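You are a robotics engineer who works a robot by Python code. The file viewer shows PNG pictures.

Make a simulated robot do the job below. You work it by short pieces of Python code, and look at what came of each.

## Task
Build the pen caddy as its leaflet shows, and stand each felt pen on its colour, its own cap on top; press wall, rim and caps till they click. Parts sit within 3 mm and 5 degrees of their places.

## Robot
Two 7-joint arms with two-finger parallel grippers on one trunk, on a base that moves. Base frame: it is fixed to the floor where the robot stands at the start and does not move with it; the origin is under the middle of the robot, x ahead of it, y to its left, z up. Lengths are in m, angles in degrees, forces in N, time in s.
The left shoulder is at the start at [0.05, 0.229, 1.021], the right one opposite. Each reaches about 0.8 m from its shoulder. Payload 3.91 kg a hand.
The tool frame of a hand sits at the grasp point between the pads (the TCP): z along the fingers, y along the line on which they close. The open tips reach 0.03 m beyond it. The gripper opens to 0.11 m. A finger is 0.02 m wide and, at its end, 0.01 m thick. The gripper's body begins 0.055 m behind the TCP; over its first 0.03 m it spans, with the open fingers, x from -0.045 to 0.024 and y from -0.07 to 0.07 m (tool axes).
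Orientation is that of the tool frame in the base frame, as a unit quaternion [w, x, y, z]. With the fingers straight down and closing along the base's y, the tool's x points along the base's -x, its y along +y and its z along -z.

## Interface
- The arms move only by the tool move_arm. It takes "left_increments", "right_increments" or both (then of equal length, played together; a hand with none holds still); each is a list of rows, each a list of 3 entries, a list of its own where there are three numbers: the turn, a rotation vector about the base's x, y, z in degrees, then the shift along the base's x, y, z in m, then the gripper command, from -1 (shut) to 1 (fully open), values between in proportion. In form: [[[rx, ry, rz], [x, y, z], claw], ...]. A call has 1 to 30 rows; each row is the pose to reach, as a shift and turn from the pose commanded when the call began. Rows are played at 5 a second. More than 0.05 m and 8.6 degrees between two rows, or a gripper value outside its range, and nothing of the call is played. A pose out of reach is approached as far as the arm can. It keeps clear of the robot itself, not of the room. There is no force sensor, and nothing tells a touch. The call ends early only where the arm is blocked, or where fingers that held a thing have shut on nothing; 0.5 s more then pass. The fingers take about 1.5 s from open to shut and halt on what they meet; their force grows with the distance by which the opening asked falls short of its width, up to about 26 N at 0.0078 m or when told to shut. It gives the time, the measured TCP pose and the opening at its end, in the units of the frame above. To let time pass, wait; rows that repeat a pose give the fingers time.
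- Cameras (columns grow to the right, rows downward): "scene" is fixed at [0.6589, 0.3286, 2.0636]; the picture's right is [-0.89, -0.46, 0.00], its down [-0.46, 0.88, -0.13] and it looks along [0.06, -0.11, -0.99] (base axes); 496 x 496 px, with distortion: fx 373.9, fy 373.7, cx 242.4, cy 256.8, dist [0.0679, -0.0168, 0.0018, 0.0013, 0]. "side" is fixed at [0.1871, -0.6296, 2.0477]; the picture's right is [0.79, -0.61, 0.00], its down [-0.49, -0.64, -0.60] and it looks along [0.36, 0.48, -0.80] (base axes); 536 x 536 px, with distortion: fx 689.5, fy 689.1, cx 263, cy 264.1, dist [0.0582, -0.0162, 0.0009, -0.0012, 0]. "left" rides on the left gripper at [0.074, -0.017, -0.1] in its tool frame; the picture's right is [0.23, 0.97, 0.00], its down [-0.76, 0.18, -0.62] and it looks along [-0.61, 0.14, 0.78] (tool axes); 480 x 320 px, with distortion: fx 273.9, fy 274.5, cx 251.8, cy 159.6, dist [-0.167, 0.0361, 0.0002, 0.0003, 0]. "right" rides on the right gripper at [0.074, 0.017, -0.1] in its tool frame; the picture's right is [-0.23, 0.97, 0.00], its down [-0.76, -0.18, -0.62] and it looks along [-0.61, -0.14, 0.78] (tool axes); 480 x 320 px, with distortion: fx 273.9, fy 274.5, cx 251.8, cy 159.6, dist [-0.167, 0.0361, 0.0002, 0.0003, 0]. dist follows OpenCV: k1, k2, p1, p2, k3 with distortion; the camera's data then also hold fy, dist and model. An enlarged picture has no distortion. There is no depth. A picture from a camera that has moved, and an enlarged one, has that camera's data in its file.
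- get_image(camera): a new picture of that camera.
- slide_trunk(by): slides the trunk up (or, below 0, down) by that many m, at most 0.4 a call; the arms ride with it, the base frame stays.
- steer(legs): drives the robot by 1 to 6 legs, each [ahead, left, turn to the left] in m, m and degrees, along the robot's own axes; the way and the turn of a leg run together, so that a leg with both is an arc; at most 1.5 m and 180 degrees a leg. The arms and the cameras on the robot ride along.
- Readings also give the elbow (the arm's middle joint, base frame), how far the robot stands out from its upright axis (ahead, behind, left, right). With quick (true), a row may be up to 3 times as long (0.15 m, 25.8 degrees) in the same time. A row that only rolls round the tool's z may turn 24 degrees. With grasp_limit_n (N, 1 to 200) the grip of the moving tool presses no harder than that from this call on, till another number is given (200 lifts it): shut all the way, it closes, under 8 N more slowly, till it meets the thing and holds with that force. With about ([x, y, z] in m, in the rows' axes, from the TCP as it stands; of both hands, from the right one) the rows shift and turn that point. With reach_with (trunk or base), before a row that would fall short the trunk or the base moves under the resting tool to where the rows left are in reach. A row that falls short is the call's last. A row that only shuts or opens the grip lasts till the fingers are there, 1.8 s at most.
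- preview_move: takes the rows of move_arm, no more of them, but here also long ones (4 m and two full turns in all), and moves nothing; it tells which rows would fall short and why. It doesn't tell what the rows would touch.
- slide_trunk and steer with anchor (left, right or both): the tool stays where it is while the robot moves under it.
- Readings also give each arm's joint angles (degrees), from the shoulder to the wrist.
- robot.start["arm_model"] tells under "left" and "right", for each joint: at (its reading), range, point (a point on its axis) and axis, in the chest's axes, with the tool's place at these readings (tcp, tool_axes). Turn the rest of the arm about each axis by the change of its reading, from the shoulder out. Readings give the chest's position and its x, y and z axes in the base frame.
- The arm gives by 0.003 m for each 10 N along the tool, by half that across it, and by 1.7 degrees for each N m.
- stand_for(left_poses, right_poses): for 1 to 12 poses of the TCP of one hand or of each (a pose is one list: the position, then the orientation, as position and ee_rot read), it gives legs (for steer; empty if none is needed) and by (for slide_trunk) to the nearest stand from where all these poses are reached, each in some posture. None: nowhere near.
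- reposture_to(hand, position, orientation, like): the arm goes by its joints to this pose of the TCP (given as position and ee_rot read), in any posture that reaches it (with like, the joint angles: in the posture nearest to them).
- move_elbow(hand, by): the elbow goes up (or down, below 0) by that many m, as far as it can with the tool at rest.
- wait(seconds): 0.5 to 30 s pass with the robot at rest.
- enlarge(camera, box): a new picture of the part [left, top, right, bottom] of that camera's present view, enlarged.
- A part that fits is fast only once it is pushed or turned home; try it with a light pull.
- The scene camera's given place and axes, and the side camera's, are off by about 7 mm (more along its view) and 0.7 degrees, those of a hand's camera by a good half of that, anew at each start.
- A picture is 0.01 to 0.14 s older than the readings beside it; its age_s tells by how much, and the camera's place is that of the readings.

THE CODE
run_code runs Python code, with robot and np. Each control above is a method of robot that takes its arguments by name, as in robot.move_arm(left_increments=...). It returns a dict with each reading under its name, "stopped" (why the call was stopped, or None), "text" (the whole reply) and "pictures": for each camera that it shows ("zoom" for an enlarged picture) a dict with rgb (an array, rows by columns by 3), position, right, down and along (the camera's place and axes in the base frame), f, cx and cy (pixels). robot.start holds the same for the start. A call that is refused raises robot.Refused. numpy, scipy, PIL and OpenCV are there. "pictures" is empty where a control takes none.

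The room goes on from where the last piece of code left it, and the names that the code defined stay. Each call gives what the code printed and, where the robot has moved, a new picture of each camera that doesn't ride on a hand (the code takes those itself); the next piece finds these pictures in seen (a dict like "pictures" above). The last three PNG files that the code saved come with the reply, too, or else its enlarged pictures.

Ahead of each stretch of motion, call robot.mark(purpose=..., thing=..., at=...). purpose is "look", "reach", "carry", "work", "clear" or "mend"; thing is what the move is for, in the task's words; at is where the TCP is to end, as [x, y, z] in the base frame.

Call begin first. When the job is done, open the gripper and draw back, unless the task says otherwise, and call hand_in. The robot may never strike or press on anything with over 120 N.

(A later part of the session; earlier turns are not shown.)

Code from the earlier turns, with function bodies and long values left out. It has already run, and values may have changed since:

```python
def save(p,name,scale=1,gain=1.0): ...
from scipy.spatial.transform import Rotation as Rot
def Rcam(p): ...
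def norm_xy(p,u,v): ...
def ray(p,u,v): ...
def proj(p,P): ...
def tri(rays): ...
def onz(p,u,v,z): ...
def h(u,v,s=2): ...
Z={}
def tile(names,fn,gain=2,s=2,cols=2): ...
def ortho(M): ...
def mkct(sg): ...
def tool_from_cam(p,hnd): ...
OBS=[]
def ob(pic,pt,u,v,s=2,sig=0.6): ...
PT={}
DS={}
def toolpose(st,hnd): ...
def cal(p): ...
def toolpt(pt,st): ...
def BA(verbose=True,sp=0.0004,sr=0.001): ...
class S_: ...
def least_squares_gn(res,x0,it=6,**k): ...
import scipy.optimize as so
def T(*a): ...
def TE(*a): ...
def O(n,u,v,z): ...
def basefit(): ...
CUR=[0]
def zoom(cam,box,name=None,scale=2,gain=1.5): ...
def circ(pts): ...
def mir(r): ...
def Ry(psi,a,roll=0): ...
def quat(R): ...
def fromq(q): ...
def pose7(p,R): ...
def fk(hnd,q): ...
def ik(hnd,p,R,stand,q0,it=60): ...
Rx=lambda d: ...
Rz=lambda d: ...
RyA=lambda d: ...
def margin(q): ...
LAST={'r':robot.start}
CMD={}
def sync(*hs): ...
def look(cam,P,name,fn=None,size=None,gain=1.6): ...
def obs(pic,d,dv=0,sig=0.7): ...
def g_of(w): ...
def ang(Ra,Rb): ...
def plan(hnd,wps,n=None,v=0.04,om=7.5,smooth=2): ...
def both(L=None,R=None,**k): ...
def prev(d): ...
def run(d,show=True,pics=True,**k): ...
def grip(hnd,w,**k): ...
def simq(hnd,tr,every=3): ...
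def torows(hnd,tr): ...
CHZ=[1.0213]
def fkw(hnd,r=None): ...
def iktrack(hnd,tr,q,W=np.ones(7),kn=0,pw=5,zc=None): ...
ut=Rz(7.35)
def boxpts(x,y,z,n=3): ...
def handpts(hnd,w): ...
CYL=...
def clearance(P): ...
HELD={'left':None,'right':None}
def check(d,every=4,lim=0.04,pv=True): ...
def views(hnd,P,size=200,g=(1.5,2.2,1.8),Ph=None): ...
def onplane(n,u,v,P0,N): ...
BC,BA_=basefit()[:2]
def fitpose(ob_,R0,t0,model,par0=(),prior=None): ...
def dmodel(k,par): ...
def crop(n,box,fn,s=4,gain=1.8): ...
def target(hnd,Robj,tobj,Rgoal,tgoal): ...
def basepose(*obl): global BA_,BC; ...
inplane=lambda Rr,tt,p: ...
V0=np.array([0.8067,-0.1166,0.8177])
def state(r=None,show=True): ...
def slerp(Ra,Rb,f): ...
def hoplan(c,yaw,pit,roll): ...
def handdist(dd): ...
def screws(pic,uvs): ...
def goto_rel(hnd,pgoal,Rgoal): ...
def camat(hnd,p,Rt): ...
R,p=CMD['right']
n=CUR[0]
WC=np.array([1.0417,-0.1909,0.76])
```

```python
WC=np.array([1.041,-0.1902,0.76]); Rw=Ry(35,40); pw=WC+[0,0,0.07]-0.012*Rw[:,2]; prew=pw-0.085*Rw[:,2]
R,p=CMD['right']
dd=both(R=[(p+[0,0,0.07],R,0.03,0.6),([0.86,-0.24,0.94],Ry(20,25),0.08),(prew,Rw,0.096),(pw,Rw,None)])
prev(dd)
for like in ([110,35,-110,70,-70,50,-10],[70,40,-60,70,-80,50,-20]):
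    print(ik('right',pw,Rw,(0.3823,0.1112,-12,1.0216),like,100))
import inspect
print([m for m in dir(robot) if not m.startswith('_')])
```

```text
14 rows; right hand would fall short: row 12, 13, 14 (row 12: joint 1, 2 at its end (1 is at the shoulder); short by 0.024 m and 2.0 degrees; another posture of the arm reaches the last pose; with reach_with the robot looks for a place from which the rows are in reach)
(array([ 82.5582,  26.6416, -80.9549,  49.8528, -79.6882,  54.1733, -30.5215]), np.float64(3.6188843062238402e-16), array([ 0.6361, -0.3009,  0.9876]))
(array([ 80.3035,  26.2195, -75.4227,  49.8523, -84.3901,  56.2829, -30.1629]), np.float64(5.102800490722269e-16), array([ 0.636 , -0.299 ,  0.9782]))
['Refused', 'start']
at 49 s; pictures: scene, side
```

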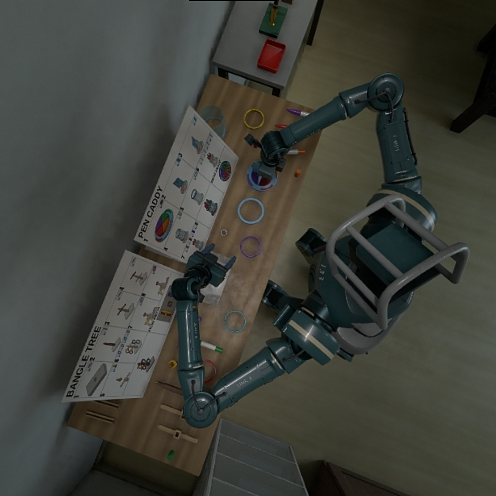

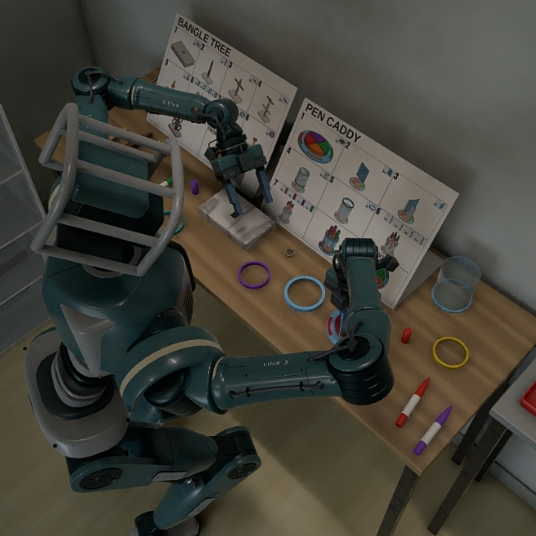

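```python
STD=lambda:(0.3823,0.1112,-12,CHZ[0])
def jointpath(hnd,qa,qb,n=11):
    Rb=Rz(-12); o=np.array([0.3823,0.1112,CHZ[0]]); P=[]
    for f in np.linspace(0,1,n):
        R,t,pts,_=fk(hnd,qa+(qb-qa)*f); P.append(Rb@t+o)
    P=np.array(P); dv=P[-1]-P[0]; s=np.clip((P-P[0])@dv/(dv@dv),0,1); dev=np.linalg.norm(P-P[0]-np.outer(s,dv),axis=1)
    return P,dev.max()
for pa,Ra in[([0.786,-0.12,0.96],Ry(3,0)),([0.76,-0.2,0.97],Ry(15,15)),([0.74,-0.24,0.97],Ry(20,25))]:
    tr=plan('right',[(p+[0,0,0.07],R,0.03),(pa,Ra,None)]); qa=iktrack('right',tr,LAST['r']['right_joint angles'],kn=0.1)[-1]
    for pb,Rb_ in[([0.90,-0.28,0.95],Ry(35,40)),([0.84,-0.29,0.96],Ry(30,40)),([0.80,-0.28,0.96],Ry(30,40))]:
      for like in ([110,45,-110,90,-70,50,-10],[60,55,-60,90,-80,50,-20]):
        qb=ik('right',pb,Rb_,STD(),like,16); P,dev=jointpath('right',qa[0],qb[0]); print(pa,np.round(qa[0]),pb,np.round(qb[0]),round(qb[1],3),'dev',round(dev,3),'zmin',round(P[:,2].min(),3),'mid',P[5])
```

```text
[0.786, -0.12, 0.96] [-50. 147.  62. 100. -59.  81.  42.] [0.9, -0.28, 0.95] [ 107.   57. -101.   84.  -65.   57.  -25.] 0.0 dev 0.289 zmin 0.907 mid [ 0.6942 -0.482   0.9721]
[0.786, -0.12, 0.96] [-50. 147.  62. 100. -59.  81.  42.] [0.9, -0.28, 0.95] [ 80.  55. -61.  84. -85.  72. -20.] 0.0 dev 0.29 zmin 0.917 mid [ 0.6979 -0.4834  0.9965]
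[0.786, -0.12, 0.96] [-50. 147.  62. 100. -59.  81.  42.] [0.84, -0.29, 0.96] [ 113.   69. -104.   99.  -71.   57.  -14.] 0.0 dev 0.24 zmin 0.931 mid [ 0.6771 -0.4636  0.9923]
[0.786, -0.12, 0.96] [-50. 147.  62. 100. -59.  81.  42.] [0.84, -0.29, 0.96] [ 78.  67. -60.  99. -84.  71. -11.] 0.0 dev 0.221 zmin 0.944 mid [ 0.6943 -0.4482  1.0116]
[0.786, -0.12, 0.96] [-50. 147.  62. 100. -59.  81.  42.] [0.8, -0.28, 0.96] [ 116.   75. -105.  109.  -74.   59.  -10.] 0.0 dev 0.219 zmin 0.94 mid [ 0.6652 -0.4486  1.    ]
[0.786, -0.12, 0.96] [-50. 147.  62. 100. -59.  81.  42.] [0.8, -0.28, 0.96] [ 75.  73. -57. 109. -83.  70.  -8.] 0.0 dev 0.186 zmin 0.951 mid [ 0.6925 -0.4213  1.0142]
[0.76, -0.2, 0.97] [-42. 126.  57. 114. -69.  73.  25.] [0.9, -0.28, 0.95] [ 107.   57. -101.   84.  -65.   57.  -25.] 0.0 dev 0.204 zmin 0.91 mid [ 0.7377 -0.4151  0.939 ]
[0.76, -0.2, 0.97] [-42. 126.  57. 114. -69.  73.  25.] [0.9, -0.28, 0.95] [ 80.  55. -61.  84. -85.  72. -20.] 0.0 dev 0.22 zmin 0.92 mid [ 0.7297 -0.4358  0.9604]
[0.76, -0.2, 0.97] [-42. 126.  57. 114. -69.  73.  25.] [0.84, -0.29, 0.96] [ 113.   69. -104.   99.  -71.   57.  -14.] 0.0 dev 0.169 zmin 0.935 mid [ 0.7181 -0.4002  0.9595]
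[0.76, -0.2, 0.97] [-42. 126.  57. 114. -69.  73.  25.] [0.84, -0.29, 0.96] [ 78.  67. -60.  99. -84.  71. -11.] 0.0 dev 0.168 zmin 0.944 mid [ 0.7187 -0.4049  0.9766]
[0.76, -0.2, 0.97] [-42. 126.  57. 114. -69.  73.  25.] [0.8, -0.28, 0.96] [ 116.   75. -105.  109.  -74.   59.  -10.] 0.0 dev 0.145 zmin 0.944 mid [ 0.7041 -0.3872  0.9675]
[0.76, -0.2, 0.97] [-42. 126.  57. 114. -69.  73.  25.] [0.8, -0.28, 0.96] [ 75.  73. -57. 109. -83.  70.  -8.] 0.0 dev 0.136 zmin 0.952 mid [ 0.7114 -0.3808  0.9808]
[0.74, -0.24, 0.97] [-37. 111.  53. 120. -75.  70.  15.] [0.9, -0.28, 0.95] [ 107.   57. -101.   84.  -65.   57.  -25.] 0.0 dev 0.129 zmin 0.911 mid [ 0.7644 -0.3656  0.9252]
[0.74, -0.24, 0.97] [-37. 111.  53. 120. -75.  70.  15.] [0.9, -0.28, 0.95] [ 80.  55. -61.  84. -85.  72. -20.] 0.0 dev 0.153 zmin 0.921 mid [ 0.7514 -0.3994  0.9418]
[0.74, -0.24, 0.97] [-37. 111.  53. 120. -75.  70.  15.] [0.84, -0.29, 0.96] [ 113.   69. -104.   99.  -71.   57.  -14.] 0.0 dev 0.108 zmin 0.936 mid [ 0.7434 -0.3531  0.946 ]
[0.74, -0.24, 0.97] [-37. 111.  53. 120. -75.  70.  15.] [0.84, -0.29, 0.96] [ 78.  67. -60.  99. -84.  71. -11.] 0.0 dev 0.12 zmin 0.945 mid [ 0.736 -0.372  0.959]
[0.74, -0.24, 0.97] [-37. 111.  53. 120. -75.  70.  15.] [0.8, -0.28, 0.96] [ 116.   75. -105.  109.  -74.   59.  -10.] 0.0 dev 0.097 zmin 0.945 mid [ 0.7281 -0.3417  0.9543]
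[0.74, -0.24, 0.97] [-37. 111.  53. 120. -75.  70.  15.] [0.8, -0.28, 0.96] [ 75.  73. -57. 109. -83.  70.  -8.] 0.0 dev 0.1 zmin 0.952 mid [ 0.7256 -0.3501  0.9643]
at 49 s; pictures: none, as the robot has not moved
```

```python
robot.mark(purpose='clear',thing='second divider',at=[0.75,-0.22,0.97])
grip('right',0.016,pics=False)
R,p=CMD['right']
run(both(R=[(p+[0,0,0.055],R,0.018,0.5),(p+[-0.003,-0.01,0.09],R,0.04),([0.75,-0.22,0.97],Ry(18,20),0.096)],smooth=1),pics=False)
robot.mark(purpose='reach',thing='wall',at=[float(v) for v in pw])
pb,Rb_=np.array([0.87,-0.28,0.96]),Ry(33,40)
try:
    r=robot.reposture_to(hand='right',position=pb.tolist(),orientation=quat(Rb_),like=[80,60,-62,92,-85,72,-15]); CMD['right']=(Rb_,pb); state(r,'right')
except robot.Refused as e: print('refused',e); state()
n=CUR[0]; look('scene',V0,f'sc{n}_a','b.png',gain=2.0); look('side',V0,f'si{n}_a','c.png',gain=1.8); tile([f'r{n}'],'a.png',gain=1.5)
```

```text
18 right [ 0.8703 -0.2793  0.9599] w 0.0962 q [ 79.  60. -60.  92. -85.  72. -15.] el [0.4924, -0.4125, 1.0]
    vs cmd mm: fk [0.4 0.6 0.4] cam [ 0.7  0.6 -2.2] read [-0.1  0.8  0.4] deg [ 0.19  0.09 -0.24]
stopped None chest [0.3825, 0.1122, 1.0205] [-0.241, 0.262]
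at 57 s; pictures: scene, side, b.png, c.png, a.png
```

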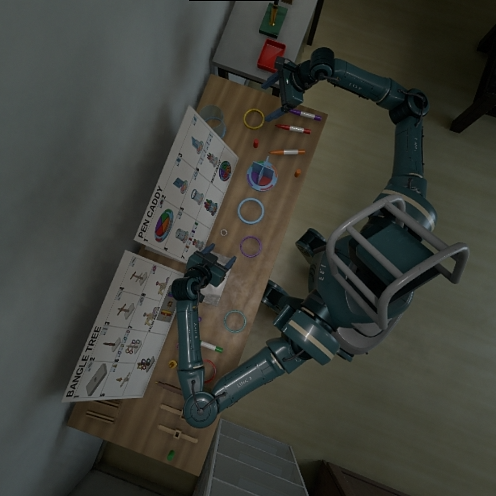

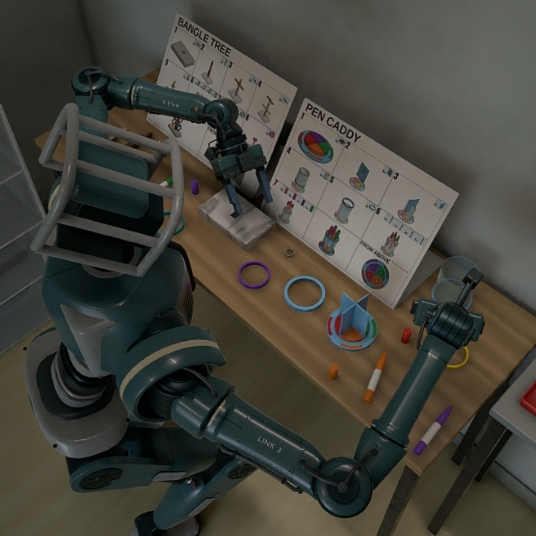

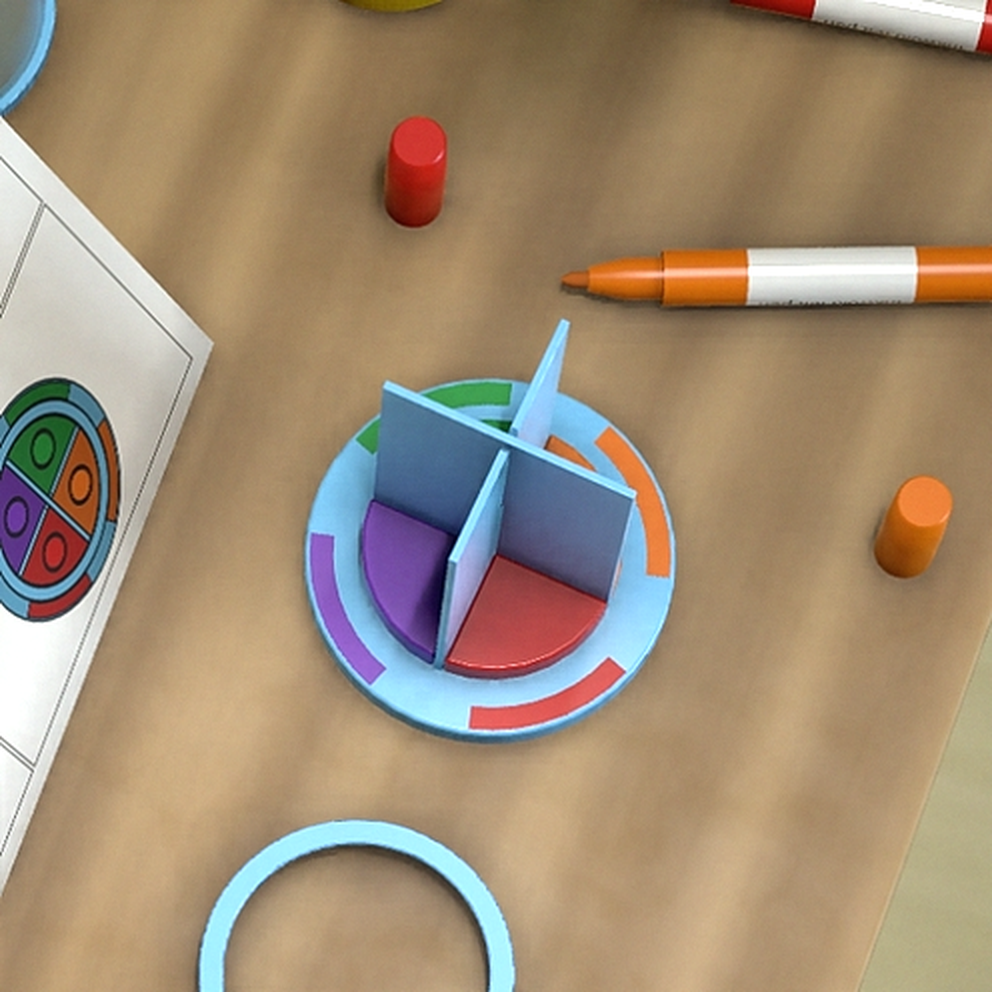

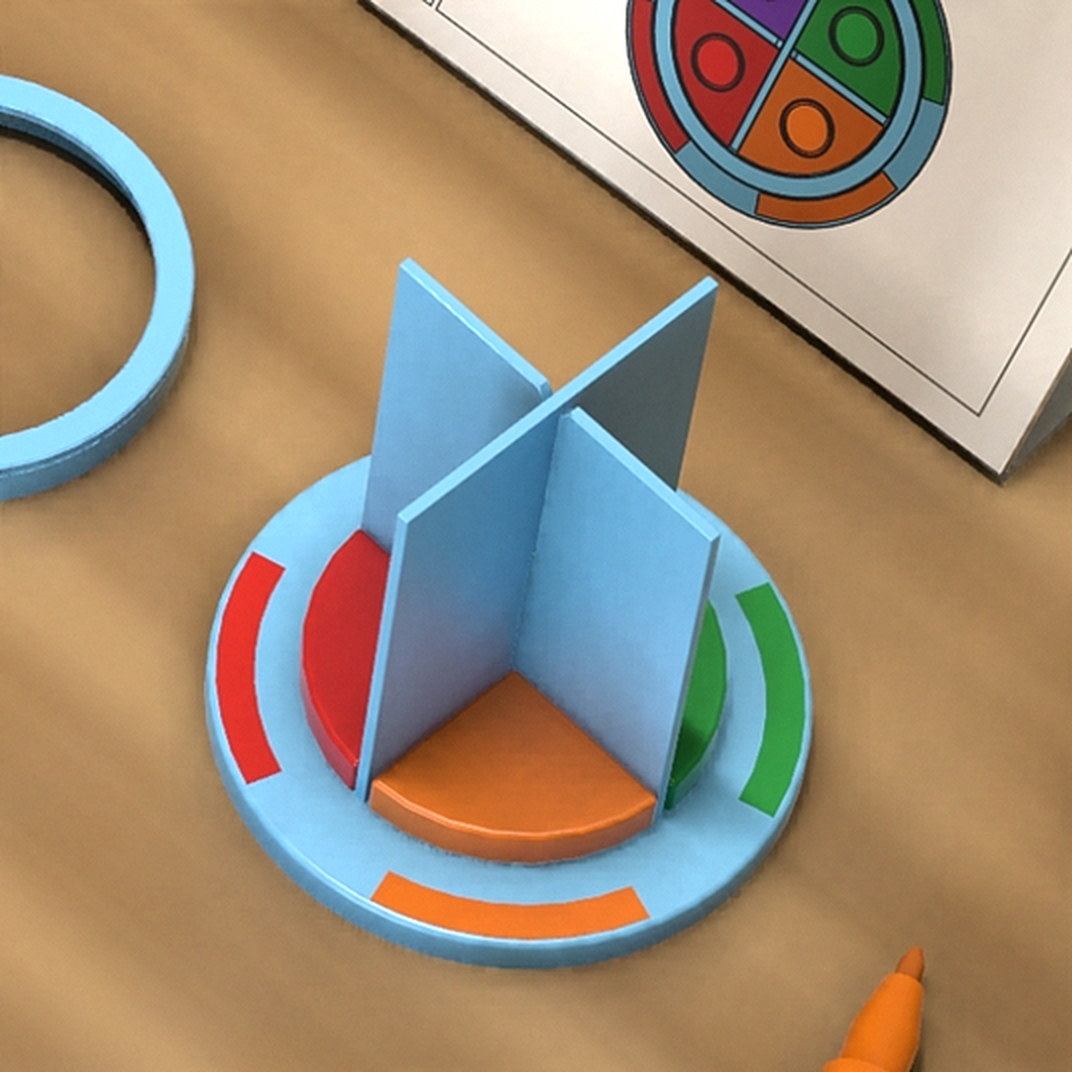

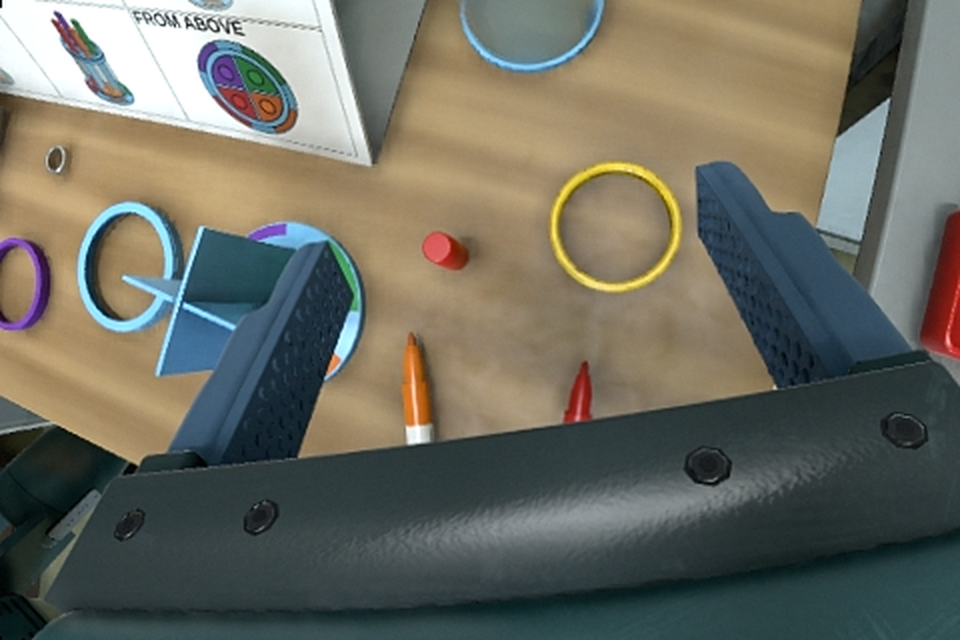

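```python
obs('si18_a',{'d2_far':(712,280),'d2_near':(402,518)}); obs('sc18_a',{'d2_far':(386,384),'d2_near':(635,495)})
for k in('d2_far','d2_near'): PT[k]=tri([ray(cal(Z[o[0]]),o[2],o[3]) for o in OBS if o[1]==k])[0]
for k in('d1_far','d1_near','d2_far','d2_near'): print(k,(PT[k]-BC)@Rz(BA_))
Rw=Ry(38,40); pw=WC+[0,0,0.07]-0.012*Rw[:,2]; prew=pw-0.07*Rw[:,2]
dd=both(R=[(prew,Rw,0.096),(pw,Rw,None,0.5)]); check(dd,every=3)
run(both(R=[(prew,Rw,0.096)]),show='right'); n=CUR[0]
look('right',WC+[0,0,0.04],f'r{n}_a',size=260); tile([f'r{n}',f'r{n}_a'],'a.png',gain=1.5)
```

```text
d1_far [-0.0003 -0.0376  0.094 ]
d1_near [-0.0002  0.0379  0.0941]
d2_far [0.0373 0.     0.0944]
d2_near [-0.0381  0.0004  0.094 ]
right {('hand', 'leaf0'): (0.008, 8), ('hand', 'room'): (0.0365, 8)}
   0 [ 0.8911 -0.2707  0.9491] [ 79.  56. -61.  88. -86.  71. -16.] 0.0 el [ 0.513 -0.404  0.995]
   3 [ 0.9741 -0.2334  0.9046] [ 79.  40. -64.  69. -89.  68. -25.] 0.0 el [ 0.588 -0.354  0.981]
   6 [ 1.0205 -0.2062  0.8609] [ 78.  28. -65.  53. -90.  64. -32.] 0.0 el [ 0.627 -0.309  0.97 ]
   8 [ 1.0349 -0.1949  0.8392] [ 77.  24. -65.  47. -90.  61. -35.] 0.0 el [ 0.639 -0.29   0.964]
9 rows; every row is in reach
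19 right [ 0.9996 -0.2231  0.8925] w 0.0962 q [ 79.  34. -64.  60. -89.  67. -30.] el [0.6086, -0.3314, 0.9779]
    vs cmd mm: fk [-0.3 -0.   0. ] cam [ 0.8 -0.8 -1.2] read [ 0.9 -1.4 -0.2] deg [-0.01 -0.16  0.14]
stopped None chest [0.3825, 0.1122, 1.0205] [-0.241, 0.262]
at 58 s; pictures: scene, side, a.png
```

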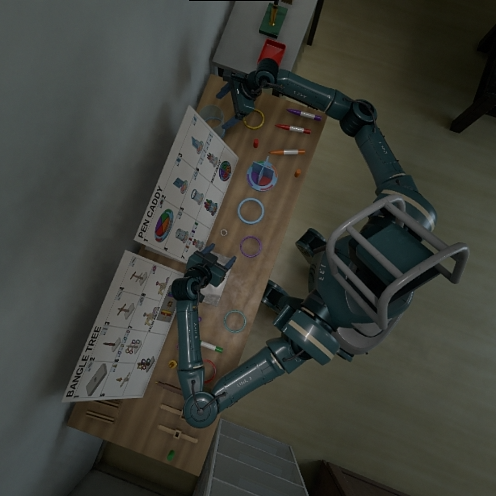

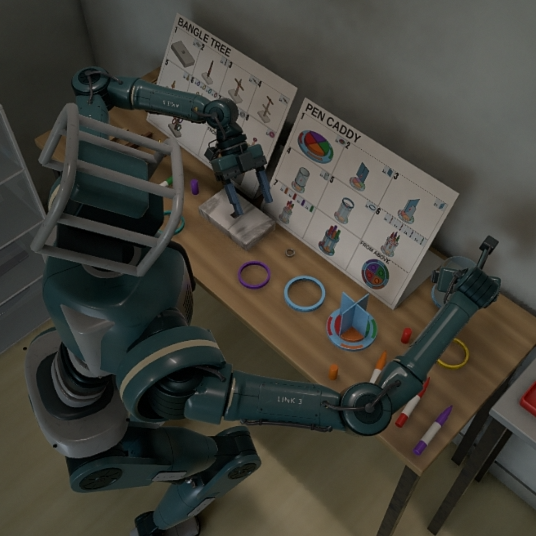

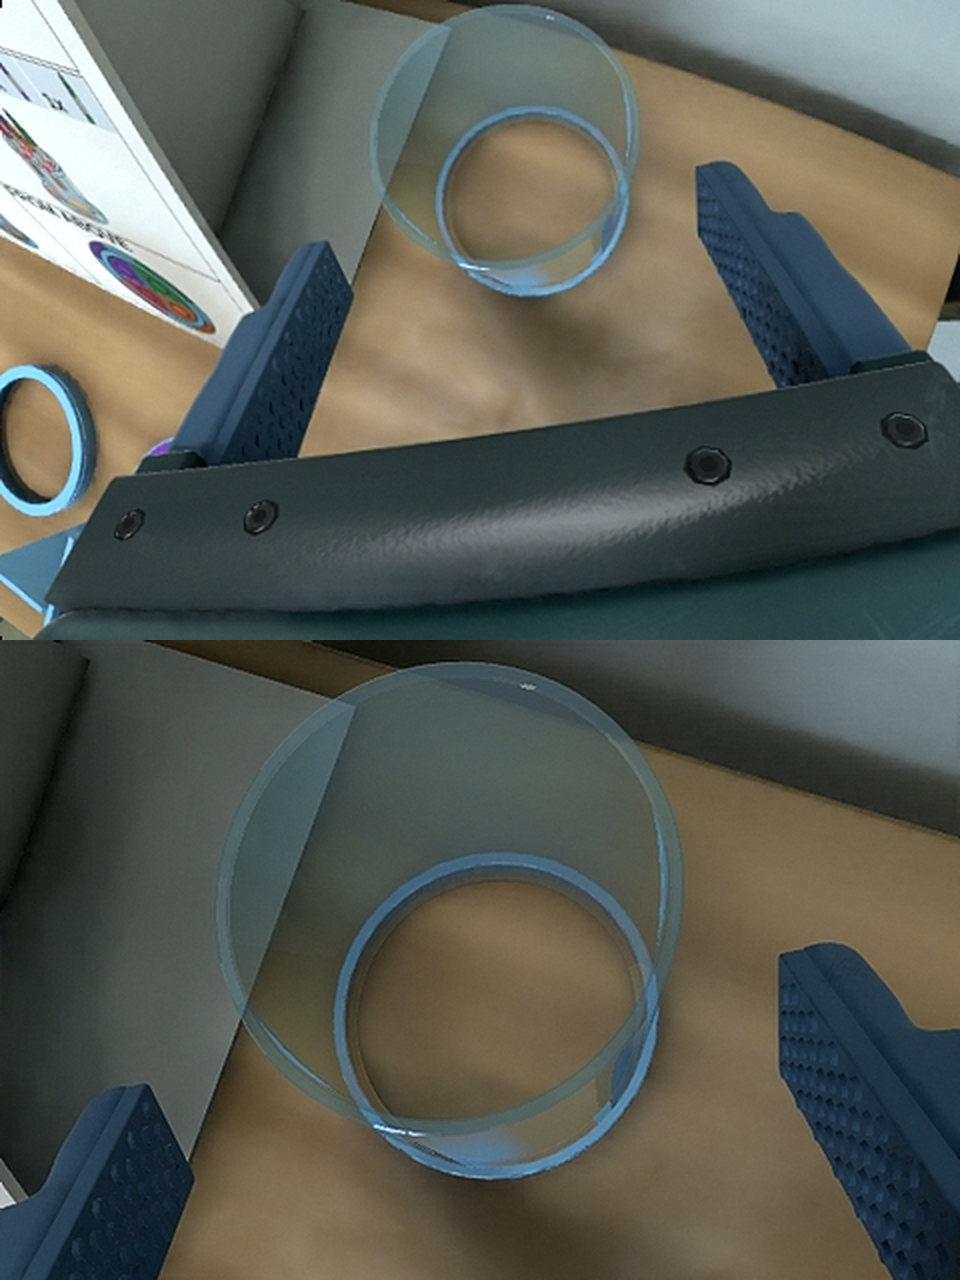

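```python
c1=circ([O('r19_a',u,v-640,0.855) for u,v in[(217,900),(455,661),(684,890),(445,1136)]]); c2=circ([O('r19_a',u,v-640,0.766) for u,v in[(334,1015),(497,852),(659,1015),(497,1179)]]); print(c1,c2)
WC[:2]=(c1[0]+c2[0])/2
pg,Rg=goto_rel('right',WC+[0,0,0.068]-0.010*Rw[:,2],Rw); print(pg-pw)
assert np.linalg.norm(pg-pw)<0.006
run(both(R=[(pg,Rg,0.095,0.45)]),pics=False)
grip('right',0,show='right'); n=CUR[0]
look('right',WC+[0,0,0.04],f'r{n}_a',size=330); tile([f'r{n}',f'r{n}_a'],'a.png',gain=1.5)
```

```text
(array([ 1.0419, -0.1903]), 0.0417, 0.0002) (array([ 1.0417, -0.1903]), 0.0445, 0.0001)
[ 0.0016  0.0011 -0.0033]
20 right [ 1.0368 -0.1943  0.8358] w 0.0829 q [ 77.  23. -65.  46. -90.  62. -36.] el [0.6441, -0.285, 0.9655]
    vs cmd mm: fk [ 0.2 -0.5 -0.2] cam [ 0.6 -0.2 -0.2] read [-0.1 -0.8  0.2] deg [-0.21  0.1   0.25]
stopped None chest [0.3826, 0.1122, 1.0205] [-0.241, 0.262]
at 61 s; pictures: scene, side, a.png
```

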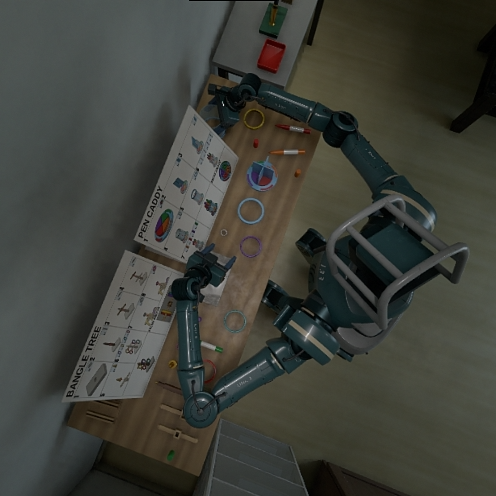

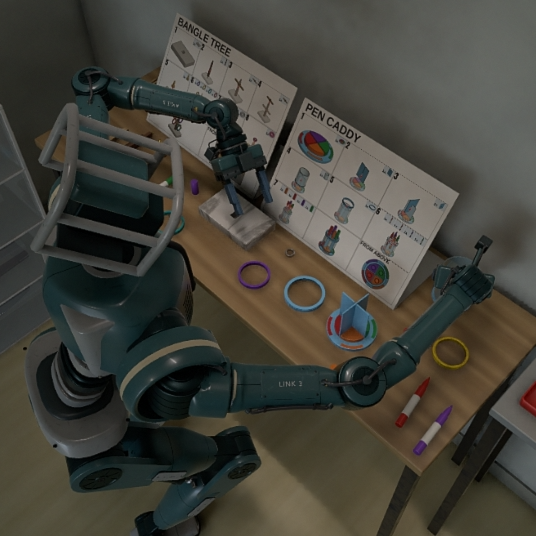

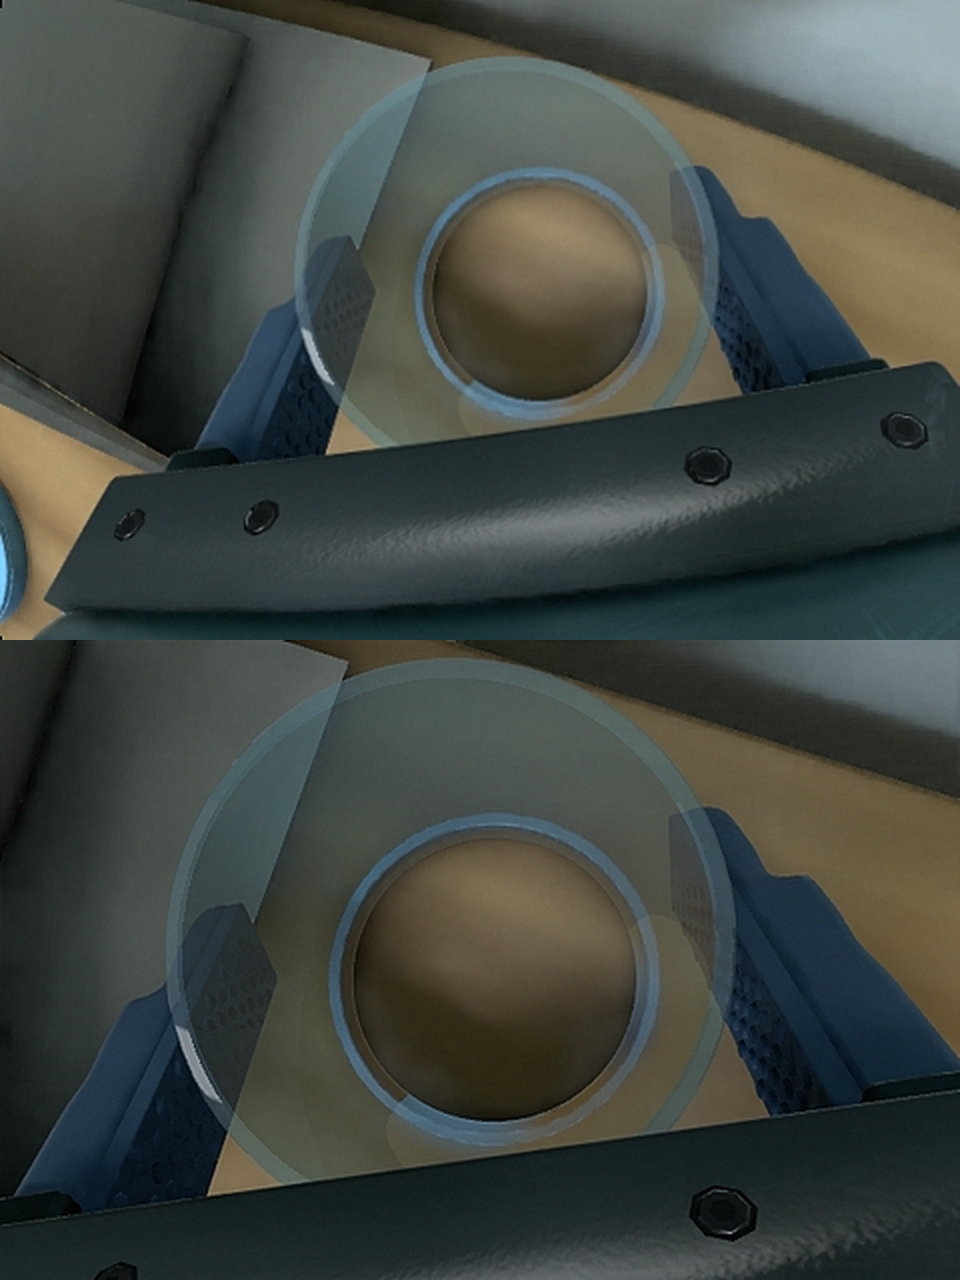

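```python
c1=circ([O('r20_a',u,v-640,0.855) for u,v in[(166,955),(450,658),(736,930),(618,1153),(304,1181)]]); c2=circ([O('r20_a',u,v-640,0.76) for u,v in[(355,980),(495,838),(636,980),(495,1121)]]); print(c1,c2)
R,t,w=toolpose(20,'right'); WC[:2]=(c1[0]+c2[0])/2
def cylpts(r,z0,z1,n=12): return np.array([[r*np.cos(a),r*np.sin(a),z] for a in np.linspace(0,2*np.pi,n,endpoint=False) for z in(z0,(z0+z1)/2,z1)])
HELD['right']=(cylpts(0.0445,0,0.095)+WC-t)@R
XC=np.mean([PT[k] for k in('d1_far','d1_near','d2_far','d2_near')],0)
pg,Rg=target('right',np.eye(3),WC,Rz(-8),XC+[0,0,0.008])
Rc,pc=CMD['right']
dd=both(R=[(pc+[-0.005,-0.005,0.03],Rc,None,0.6),(pc+[-0.08,-0.012,0.105],Rc,None),(pg+[0.05,-0.035,0.025],Rg,None),(pg+[0,0,0.018],Rg,None,0.7),(pg,Rg,None,0.3)],smooth=1)
check(dd,pv=False)
robot.mark(purpose='carry',thing='wall',at=[float(v) for v in pg-[0,0,0.102]])
run(dd,show='right'); n=CUR[0]
look('right',XC,f'r{n}_a',size=200); look('left',XC,f'l{n}_a',size=150); tile([f'r{n}_a',f'l{n}_a'],'a.png',gain=1.6); tile([f'r{n}'],'c.png',gain=1.5)
look('scene',XC,f'sc{n}_a','b.png',gain=2.0);
```

```text
(array([ 1.0426, -0.1899]), 0.0408, 0.0009) (array([ 1.0416, -0.1907]), 0.0388, 0.0001)
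right {('hand', 'leaf0'): (0.0145, 0), ('held', 'leaf0'): (0.0231, 3), ('held', 'table'): (0.0143, 0), ('held', 'caddy'): (0.0087, 11)}
   0 [ 1.0331 -0.1961  0.8503] [ 78.  25. -65.  48. -90.  63. -34.] 0.0 el [ 0.638 -0.292  0.968]
   4 [ 0.9407 -0.1959  0.9426] [ 81.  43. -64.  82. -91.  70. -12.] 0.0 el [ 0.575 -0.366  0.994]
   8 [ 0.8217 -0.1343  0.9667] [ 83.  54. -63. 117. -98.  73.  21.] 0.0 el [ 0.524 -0.4    1.005]
   11 [ 0.8003 -0.1193  0.9458] [  80.   56.  -64.  124. -101.   71.   26.] 0.0 el [ 0.516 -0.403  0.999]
21 right [ 0.8008 -0.1197  0.9445] w 0.0829 q [  80.   56.  -65.  124. -102.   71.   26.] el [0.5192, -0.4031, 0.9986]
    vs cmd mm: fk [ 0.  -0.3 -1.5] cam [ 2.7 -0.4 -2. ] read [-0.3 -0.2 -0.5] deg [-0.09 -0.07 -0.02]
stopped None chest [0.383, 0.1118, 1.0222] [-0.241, 0.262]
at 64 s; pictures: scene, side, a.png, c.png, b.png
```

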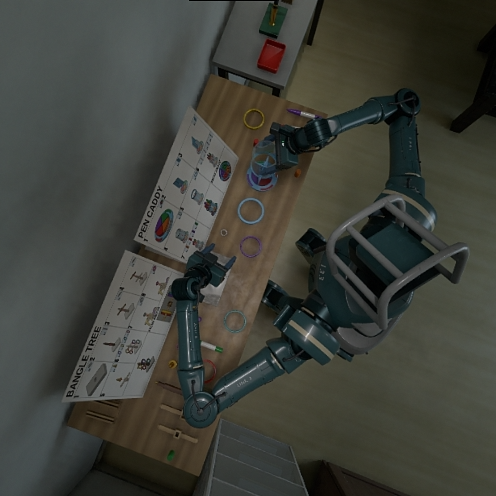

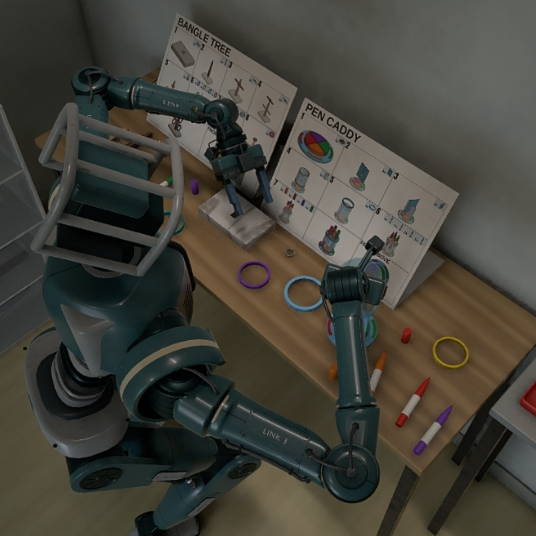

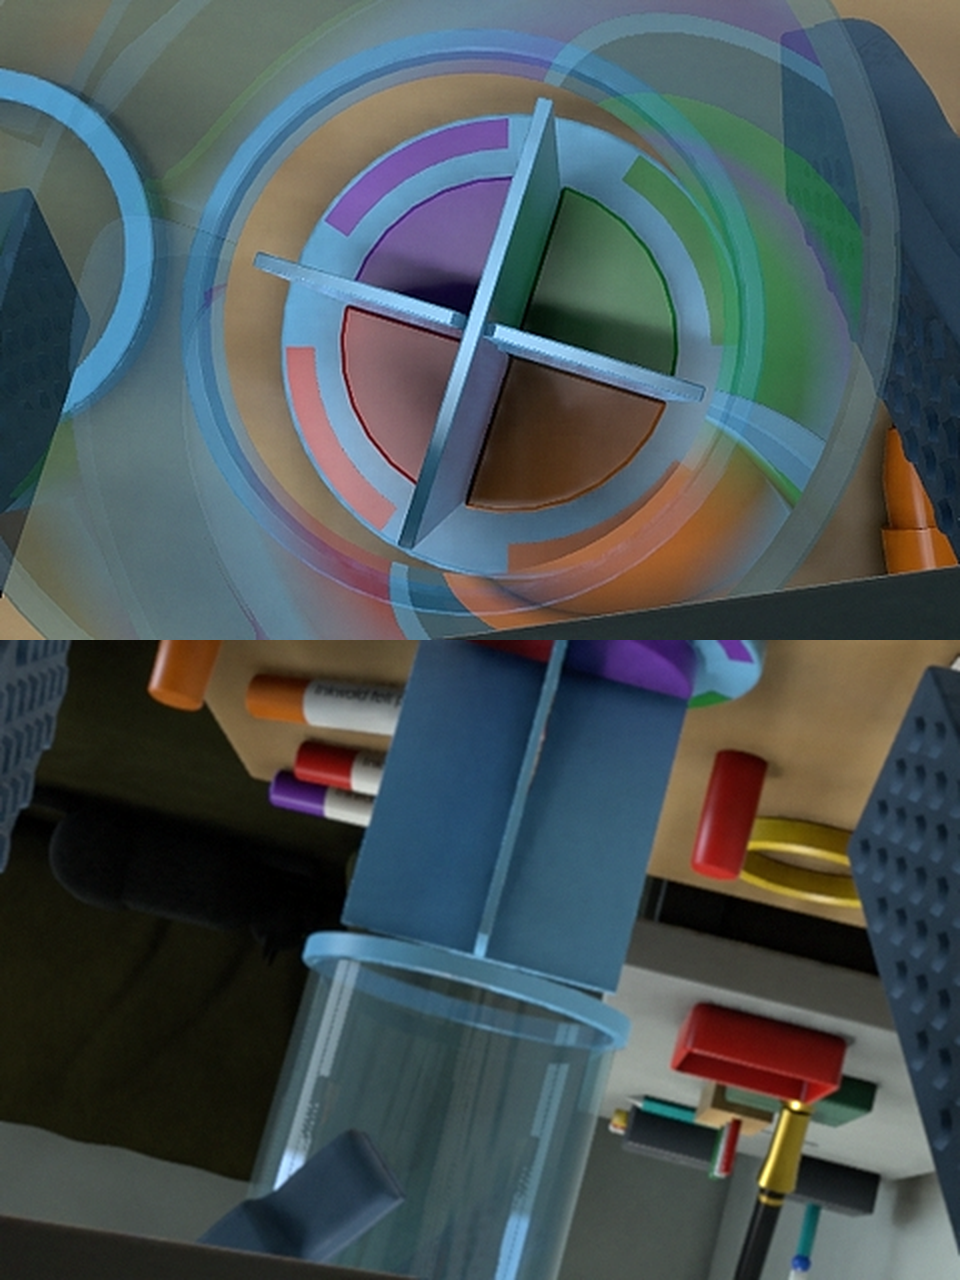

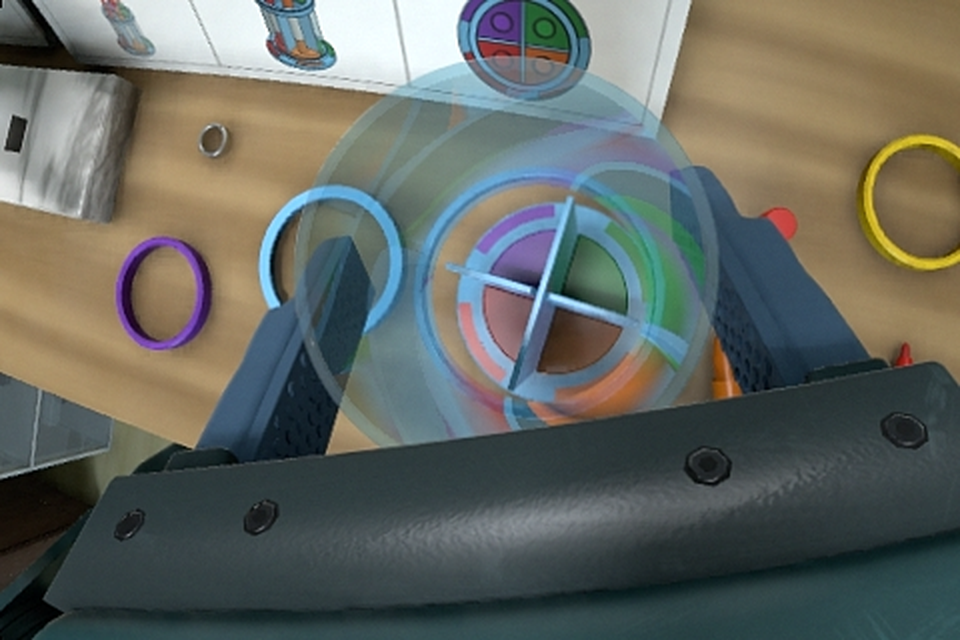

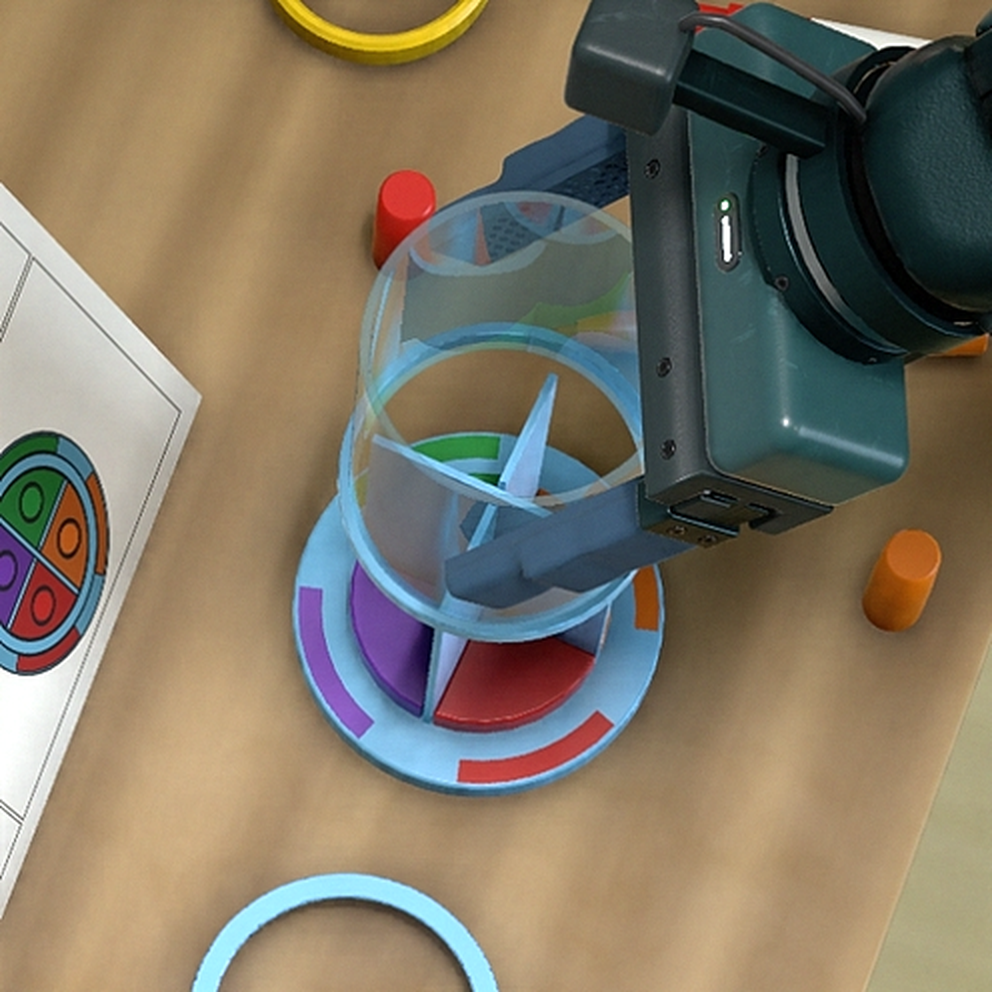

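```python
obs('r21_a',{'d2_far':(545,99),'d2_near':(405,546),'d1_near':(255,260),'d1_far':(703,395),'p_o2':(509,118),'p_i2':(508,148),'p_o1':(325,221),'p_i1':(348,237),'r_o2':(286,347),'r_i2':(315,347),'r_o1':(383,530),'r_i1':(397,506)})
obs('l21_a',{'d2_near':(342,920),'d2_far':(617,991)},640,sig=1)
screws('sc21_a',[(653,168),(664,367),(669,448),(677,530),(709,540)])
SD=BA(sp=0.0006,sr=0.002); print(DS[(21,'right')])
XC=np.mean([PT[k] for k in('d1_far','d1_near','d2_far','d2_near')],0)
def fitrings(items,c0,fixz=False,tilt=True):
    """items: (pic, height along axis, radius, [(u,v)...]); fits base centre and tilt"""
    def res(x):
        Rr=Rot.from_rotvec([x[3],x[4],0]).as_matrix(); N=Rr[:,2]; r=[]
        for n_,hh,rad,uvs in items:
            c=c0+x[:3]+hh*N
            for uv in uvs: r.append((np.linalg.norm(onplane(n_,*uv,c,N)-c)-rad)*1000)
        if fixz: r.append(x[2]*3000)
        if not tilt: r+= [x[3]*1e4,x[4]*1e4]
        return r
    s=so.least_squares(res,np.zeros(5),method='lm'); print('res mm',np.round(s.fun,1)); return c0+s.x[:3],Rot.from_rotvec([s.x[3],s.x[4],0]).as_matrix()
cw,Rcw=fitrings([('r21_a',0,0.039,[(224,322),(477,72),(726,325),(476,574)]),('r21_a',0.006,0.0445,[(183,320),(476,29),(767,320),(476,614)]),
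 ('r21',0.095,0.0417,[(294,272),(505,57),(720,255),(400,444),(665,408)]),
 ('sc21_a',0.095,0.0417,[(360,345),(520,191),(530,506)])],XC+[0,0,0.007])
print(cw-XC,np.degrees(Rot.from_matrix(Rcw).as_rotvec()),XC)
```

```text
('right', 'bn', 1, 1) [0.1 1.4]; ('right', 'bn', 1, -1) [0.3 1.8]; ('right', 'bf', 1, -1) [0.9 1. ]; ('right', 'fs', 1, -1) [1.1 1.8]; ('right', 'fs', -1, -1) [1.8 2.7]; 
rms 0.5103878034636965
scene [ 0.0178  0.2207 -0.1025] [ 0.21   -6.6141 18.4997]
side [-0.1211 -0.315   0.4788] [-2.5238 -1.3401 -5.2503]
left [ 0.2602 -0.5096  0.0987] [0.0995 1.0188 4.9296]
right [-0.2096 -0.2816 -0.5257] [-1.0115  0.0921  4.0388]
{'fs': array([ 0.0055,  0.0163, -0.049 ]), 'bf': array([ 0.0234,  0.046 , -0.0647]), 'bn': array([ 0.0233,  0.0253, -0.0647]), 'tip': array([0.0097, 0.0009, 0.0295])}
[ 0.0006 -0.0001 -0.0009 -0.0002  0.0003  0.0001]
res mm [ 0.5  0.4  0.4  0.4 -0.  -0.   0.1  0.2  0.7 -0.3  0.2 -1.6 -0.  -0.8 -0.1  0.2]
[-0.0002  0.0005  0.0056] [0.141  0.2195 0.    ] [ 0.8064 -0.1166  0.8618]
at 64 s; pictures: none, as the robot has not moved
```

```python
cw[2]=XC[2]+0.0065
pg,Rg=target('right',Rcw,cw,np.eye(3),XC+[0,0,0.004]); print(pg-CMD['right'][1])
run(both(R=[(pg,Rg,None,0.1),(pg-[0,0,0.012],Rg,None,0.1)],smooth=0),show='right')
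R,t,w=toolpose(CUR[0],'right')
ok=(t-CMD['right'][1])[2]<0.001
if ok: run(both(R=[(pg-[0,0,0.085],Rg,None,0.25)],smooth=0),show='right')
n=CUR[0]
look('right',BC,f'r{n}_a',size=220); look('left',BC+[0,0,0.05],f'l{n}_a',size=150); tile([f'r{n}_a',f'l{n}_a'],'a.png',gain=1.6); tile([f'r{n}'],'c.png',gain=1.5)
```

```text
[-0.0001 -0.0003 -0.0025]
22 right [ 0.8009 -0.12    0.9309] w 0.0829 q [  79.   56.  -65.  124. -104.   70.   26.] el [0.5101, -0.4064, 0.992]
    vs cmd mm: fk [ 0.1 -0.2 -0.7] cam [ 1.7 -0.9 -0.7] read [ 1.3 -0.6  0.7] deg [0.03 0.1  0.02]
stopped None chest [0.383, 0.1119, 1.0222] [-0.241, 0.262]
23 right [ 0.8003 -0.1197  0.8581] w 0.0829 q [  69.   58.  -70.  125. -114.   62.   26.] el [0.5013, -0.4063, 0.9655]
    vs cmd mm: fk [ 0.2  0.  -0.6] cam [ 0.6 -0.3 -0.1] read [-0.7 -0.1  0.6] deg [0.01 0.11 0.03]
stopped None chest [0.383, 0.1119, 1.0222] [-0.241, 0.262]
at 67 s; pictures: scene, side, a.png, c.png
```

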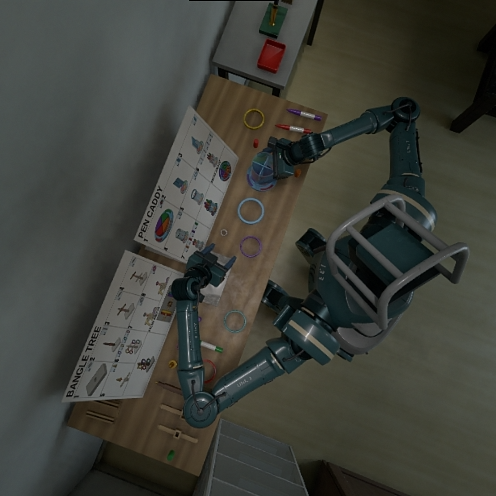

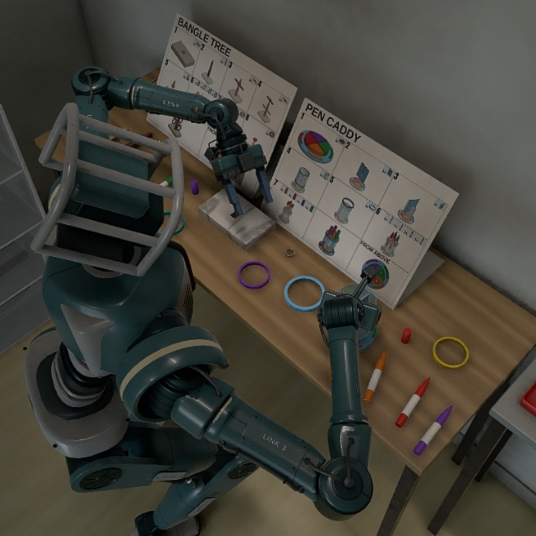

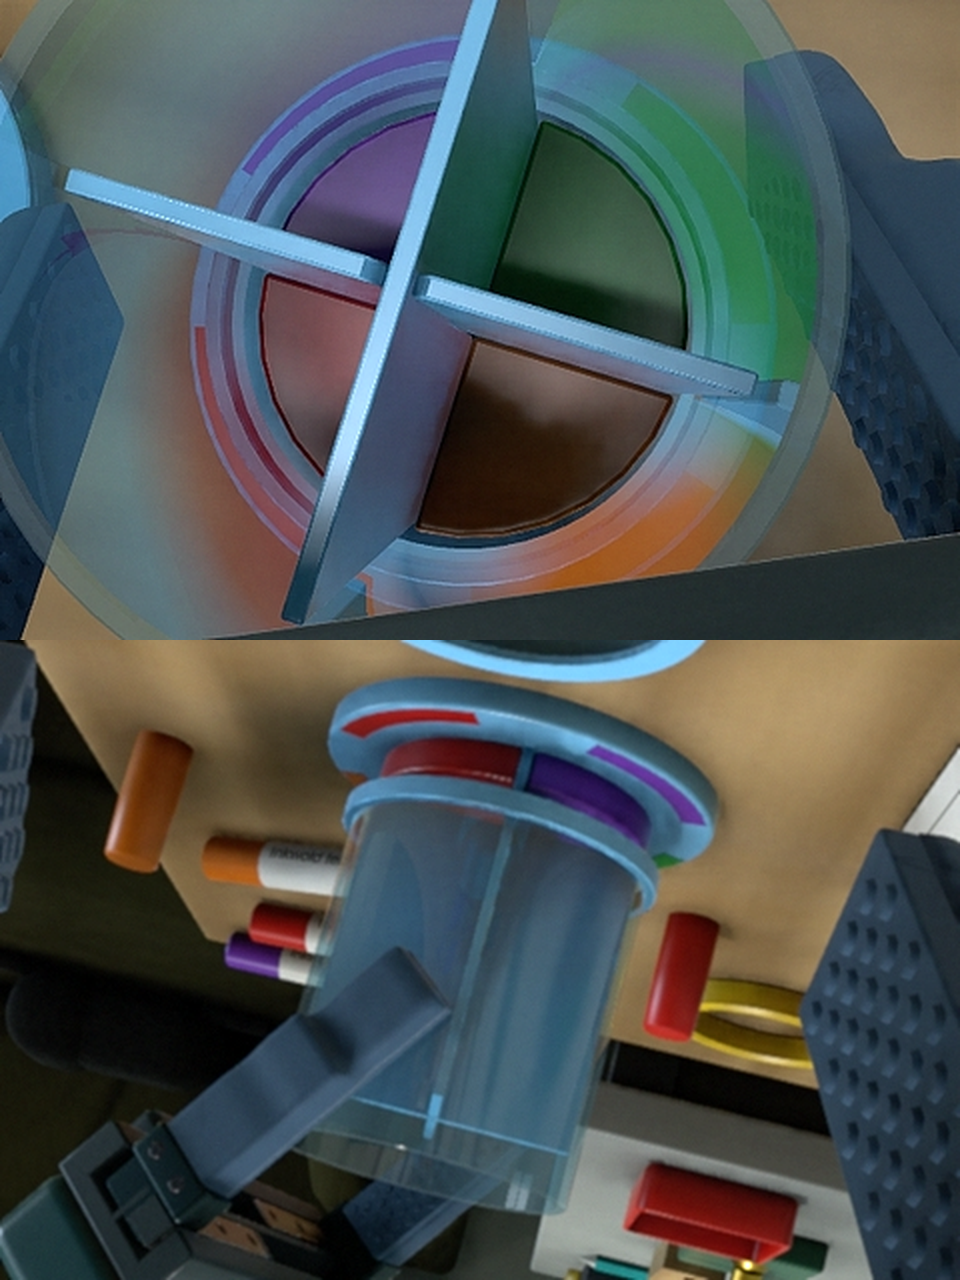

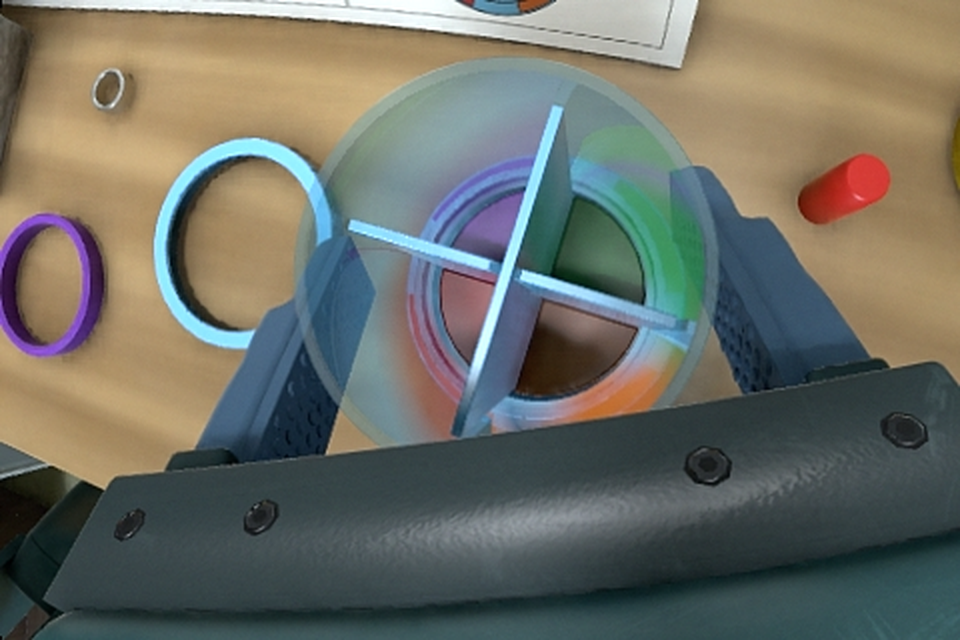

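```python
R,p=CMD['right']; seat=p+[0.0005,0.0005,-0.0138]
def give(R,F): return F*0.00015*(np.array([0,0,-1.])+R[:,2]*(-R[2,2]))
robot.mark(purpose='work',thing='wall',at=[float(v) for v in seat])
run(both(R=[(p+[0.0005,0.0005,-0.002],R,None,0.1),(seat,R,None,0.1),(seat+give(R,26),R,None,0.06)],smooth=0),show='right')
n=CUR[0]
look('right',BC,f'r{n}_a',size=220); look('left',BC+[0,0,0.05],f'l{n}_a',size=150); tile([f'r{n}',f'l{n}_a'],'a.png',gain=1.6)
look('left',BC+[0,0,0.005],f'l{n}_b','b.png',size=80)
```

```text
24 right [ 0.8027 -0.1192  0.8438] w 0.0829 q [  67.   57.  -70.  124. -116.   60.   26.] el [0.5022, -0.4042, 0.9558]
    vs cmd mm: fk [ 0.4 -1.4  5.2] cam [ 0.5 -0.7  4.9] read [-0.1  0.2  7. ] deg [-0.04  0.23  0.05]
stopped None chest [0.3819, 0.113, 1.0224] [-0.241, 0.262]
at 69 s; pictures: scene, side, a.png, b.png
```

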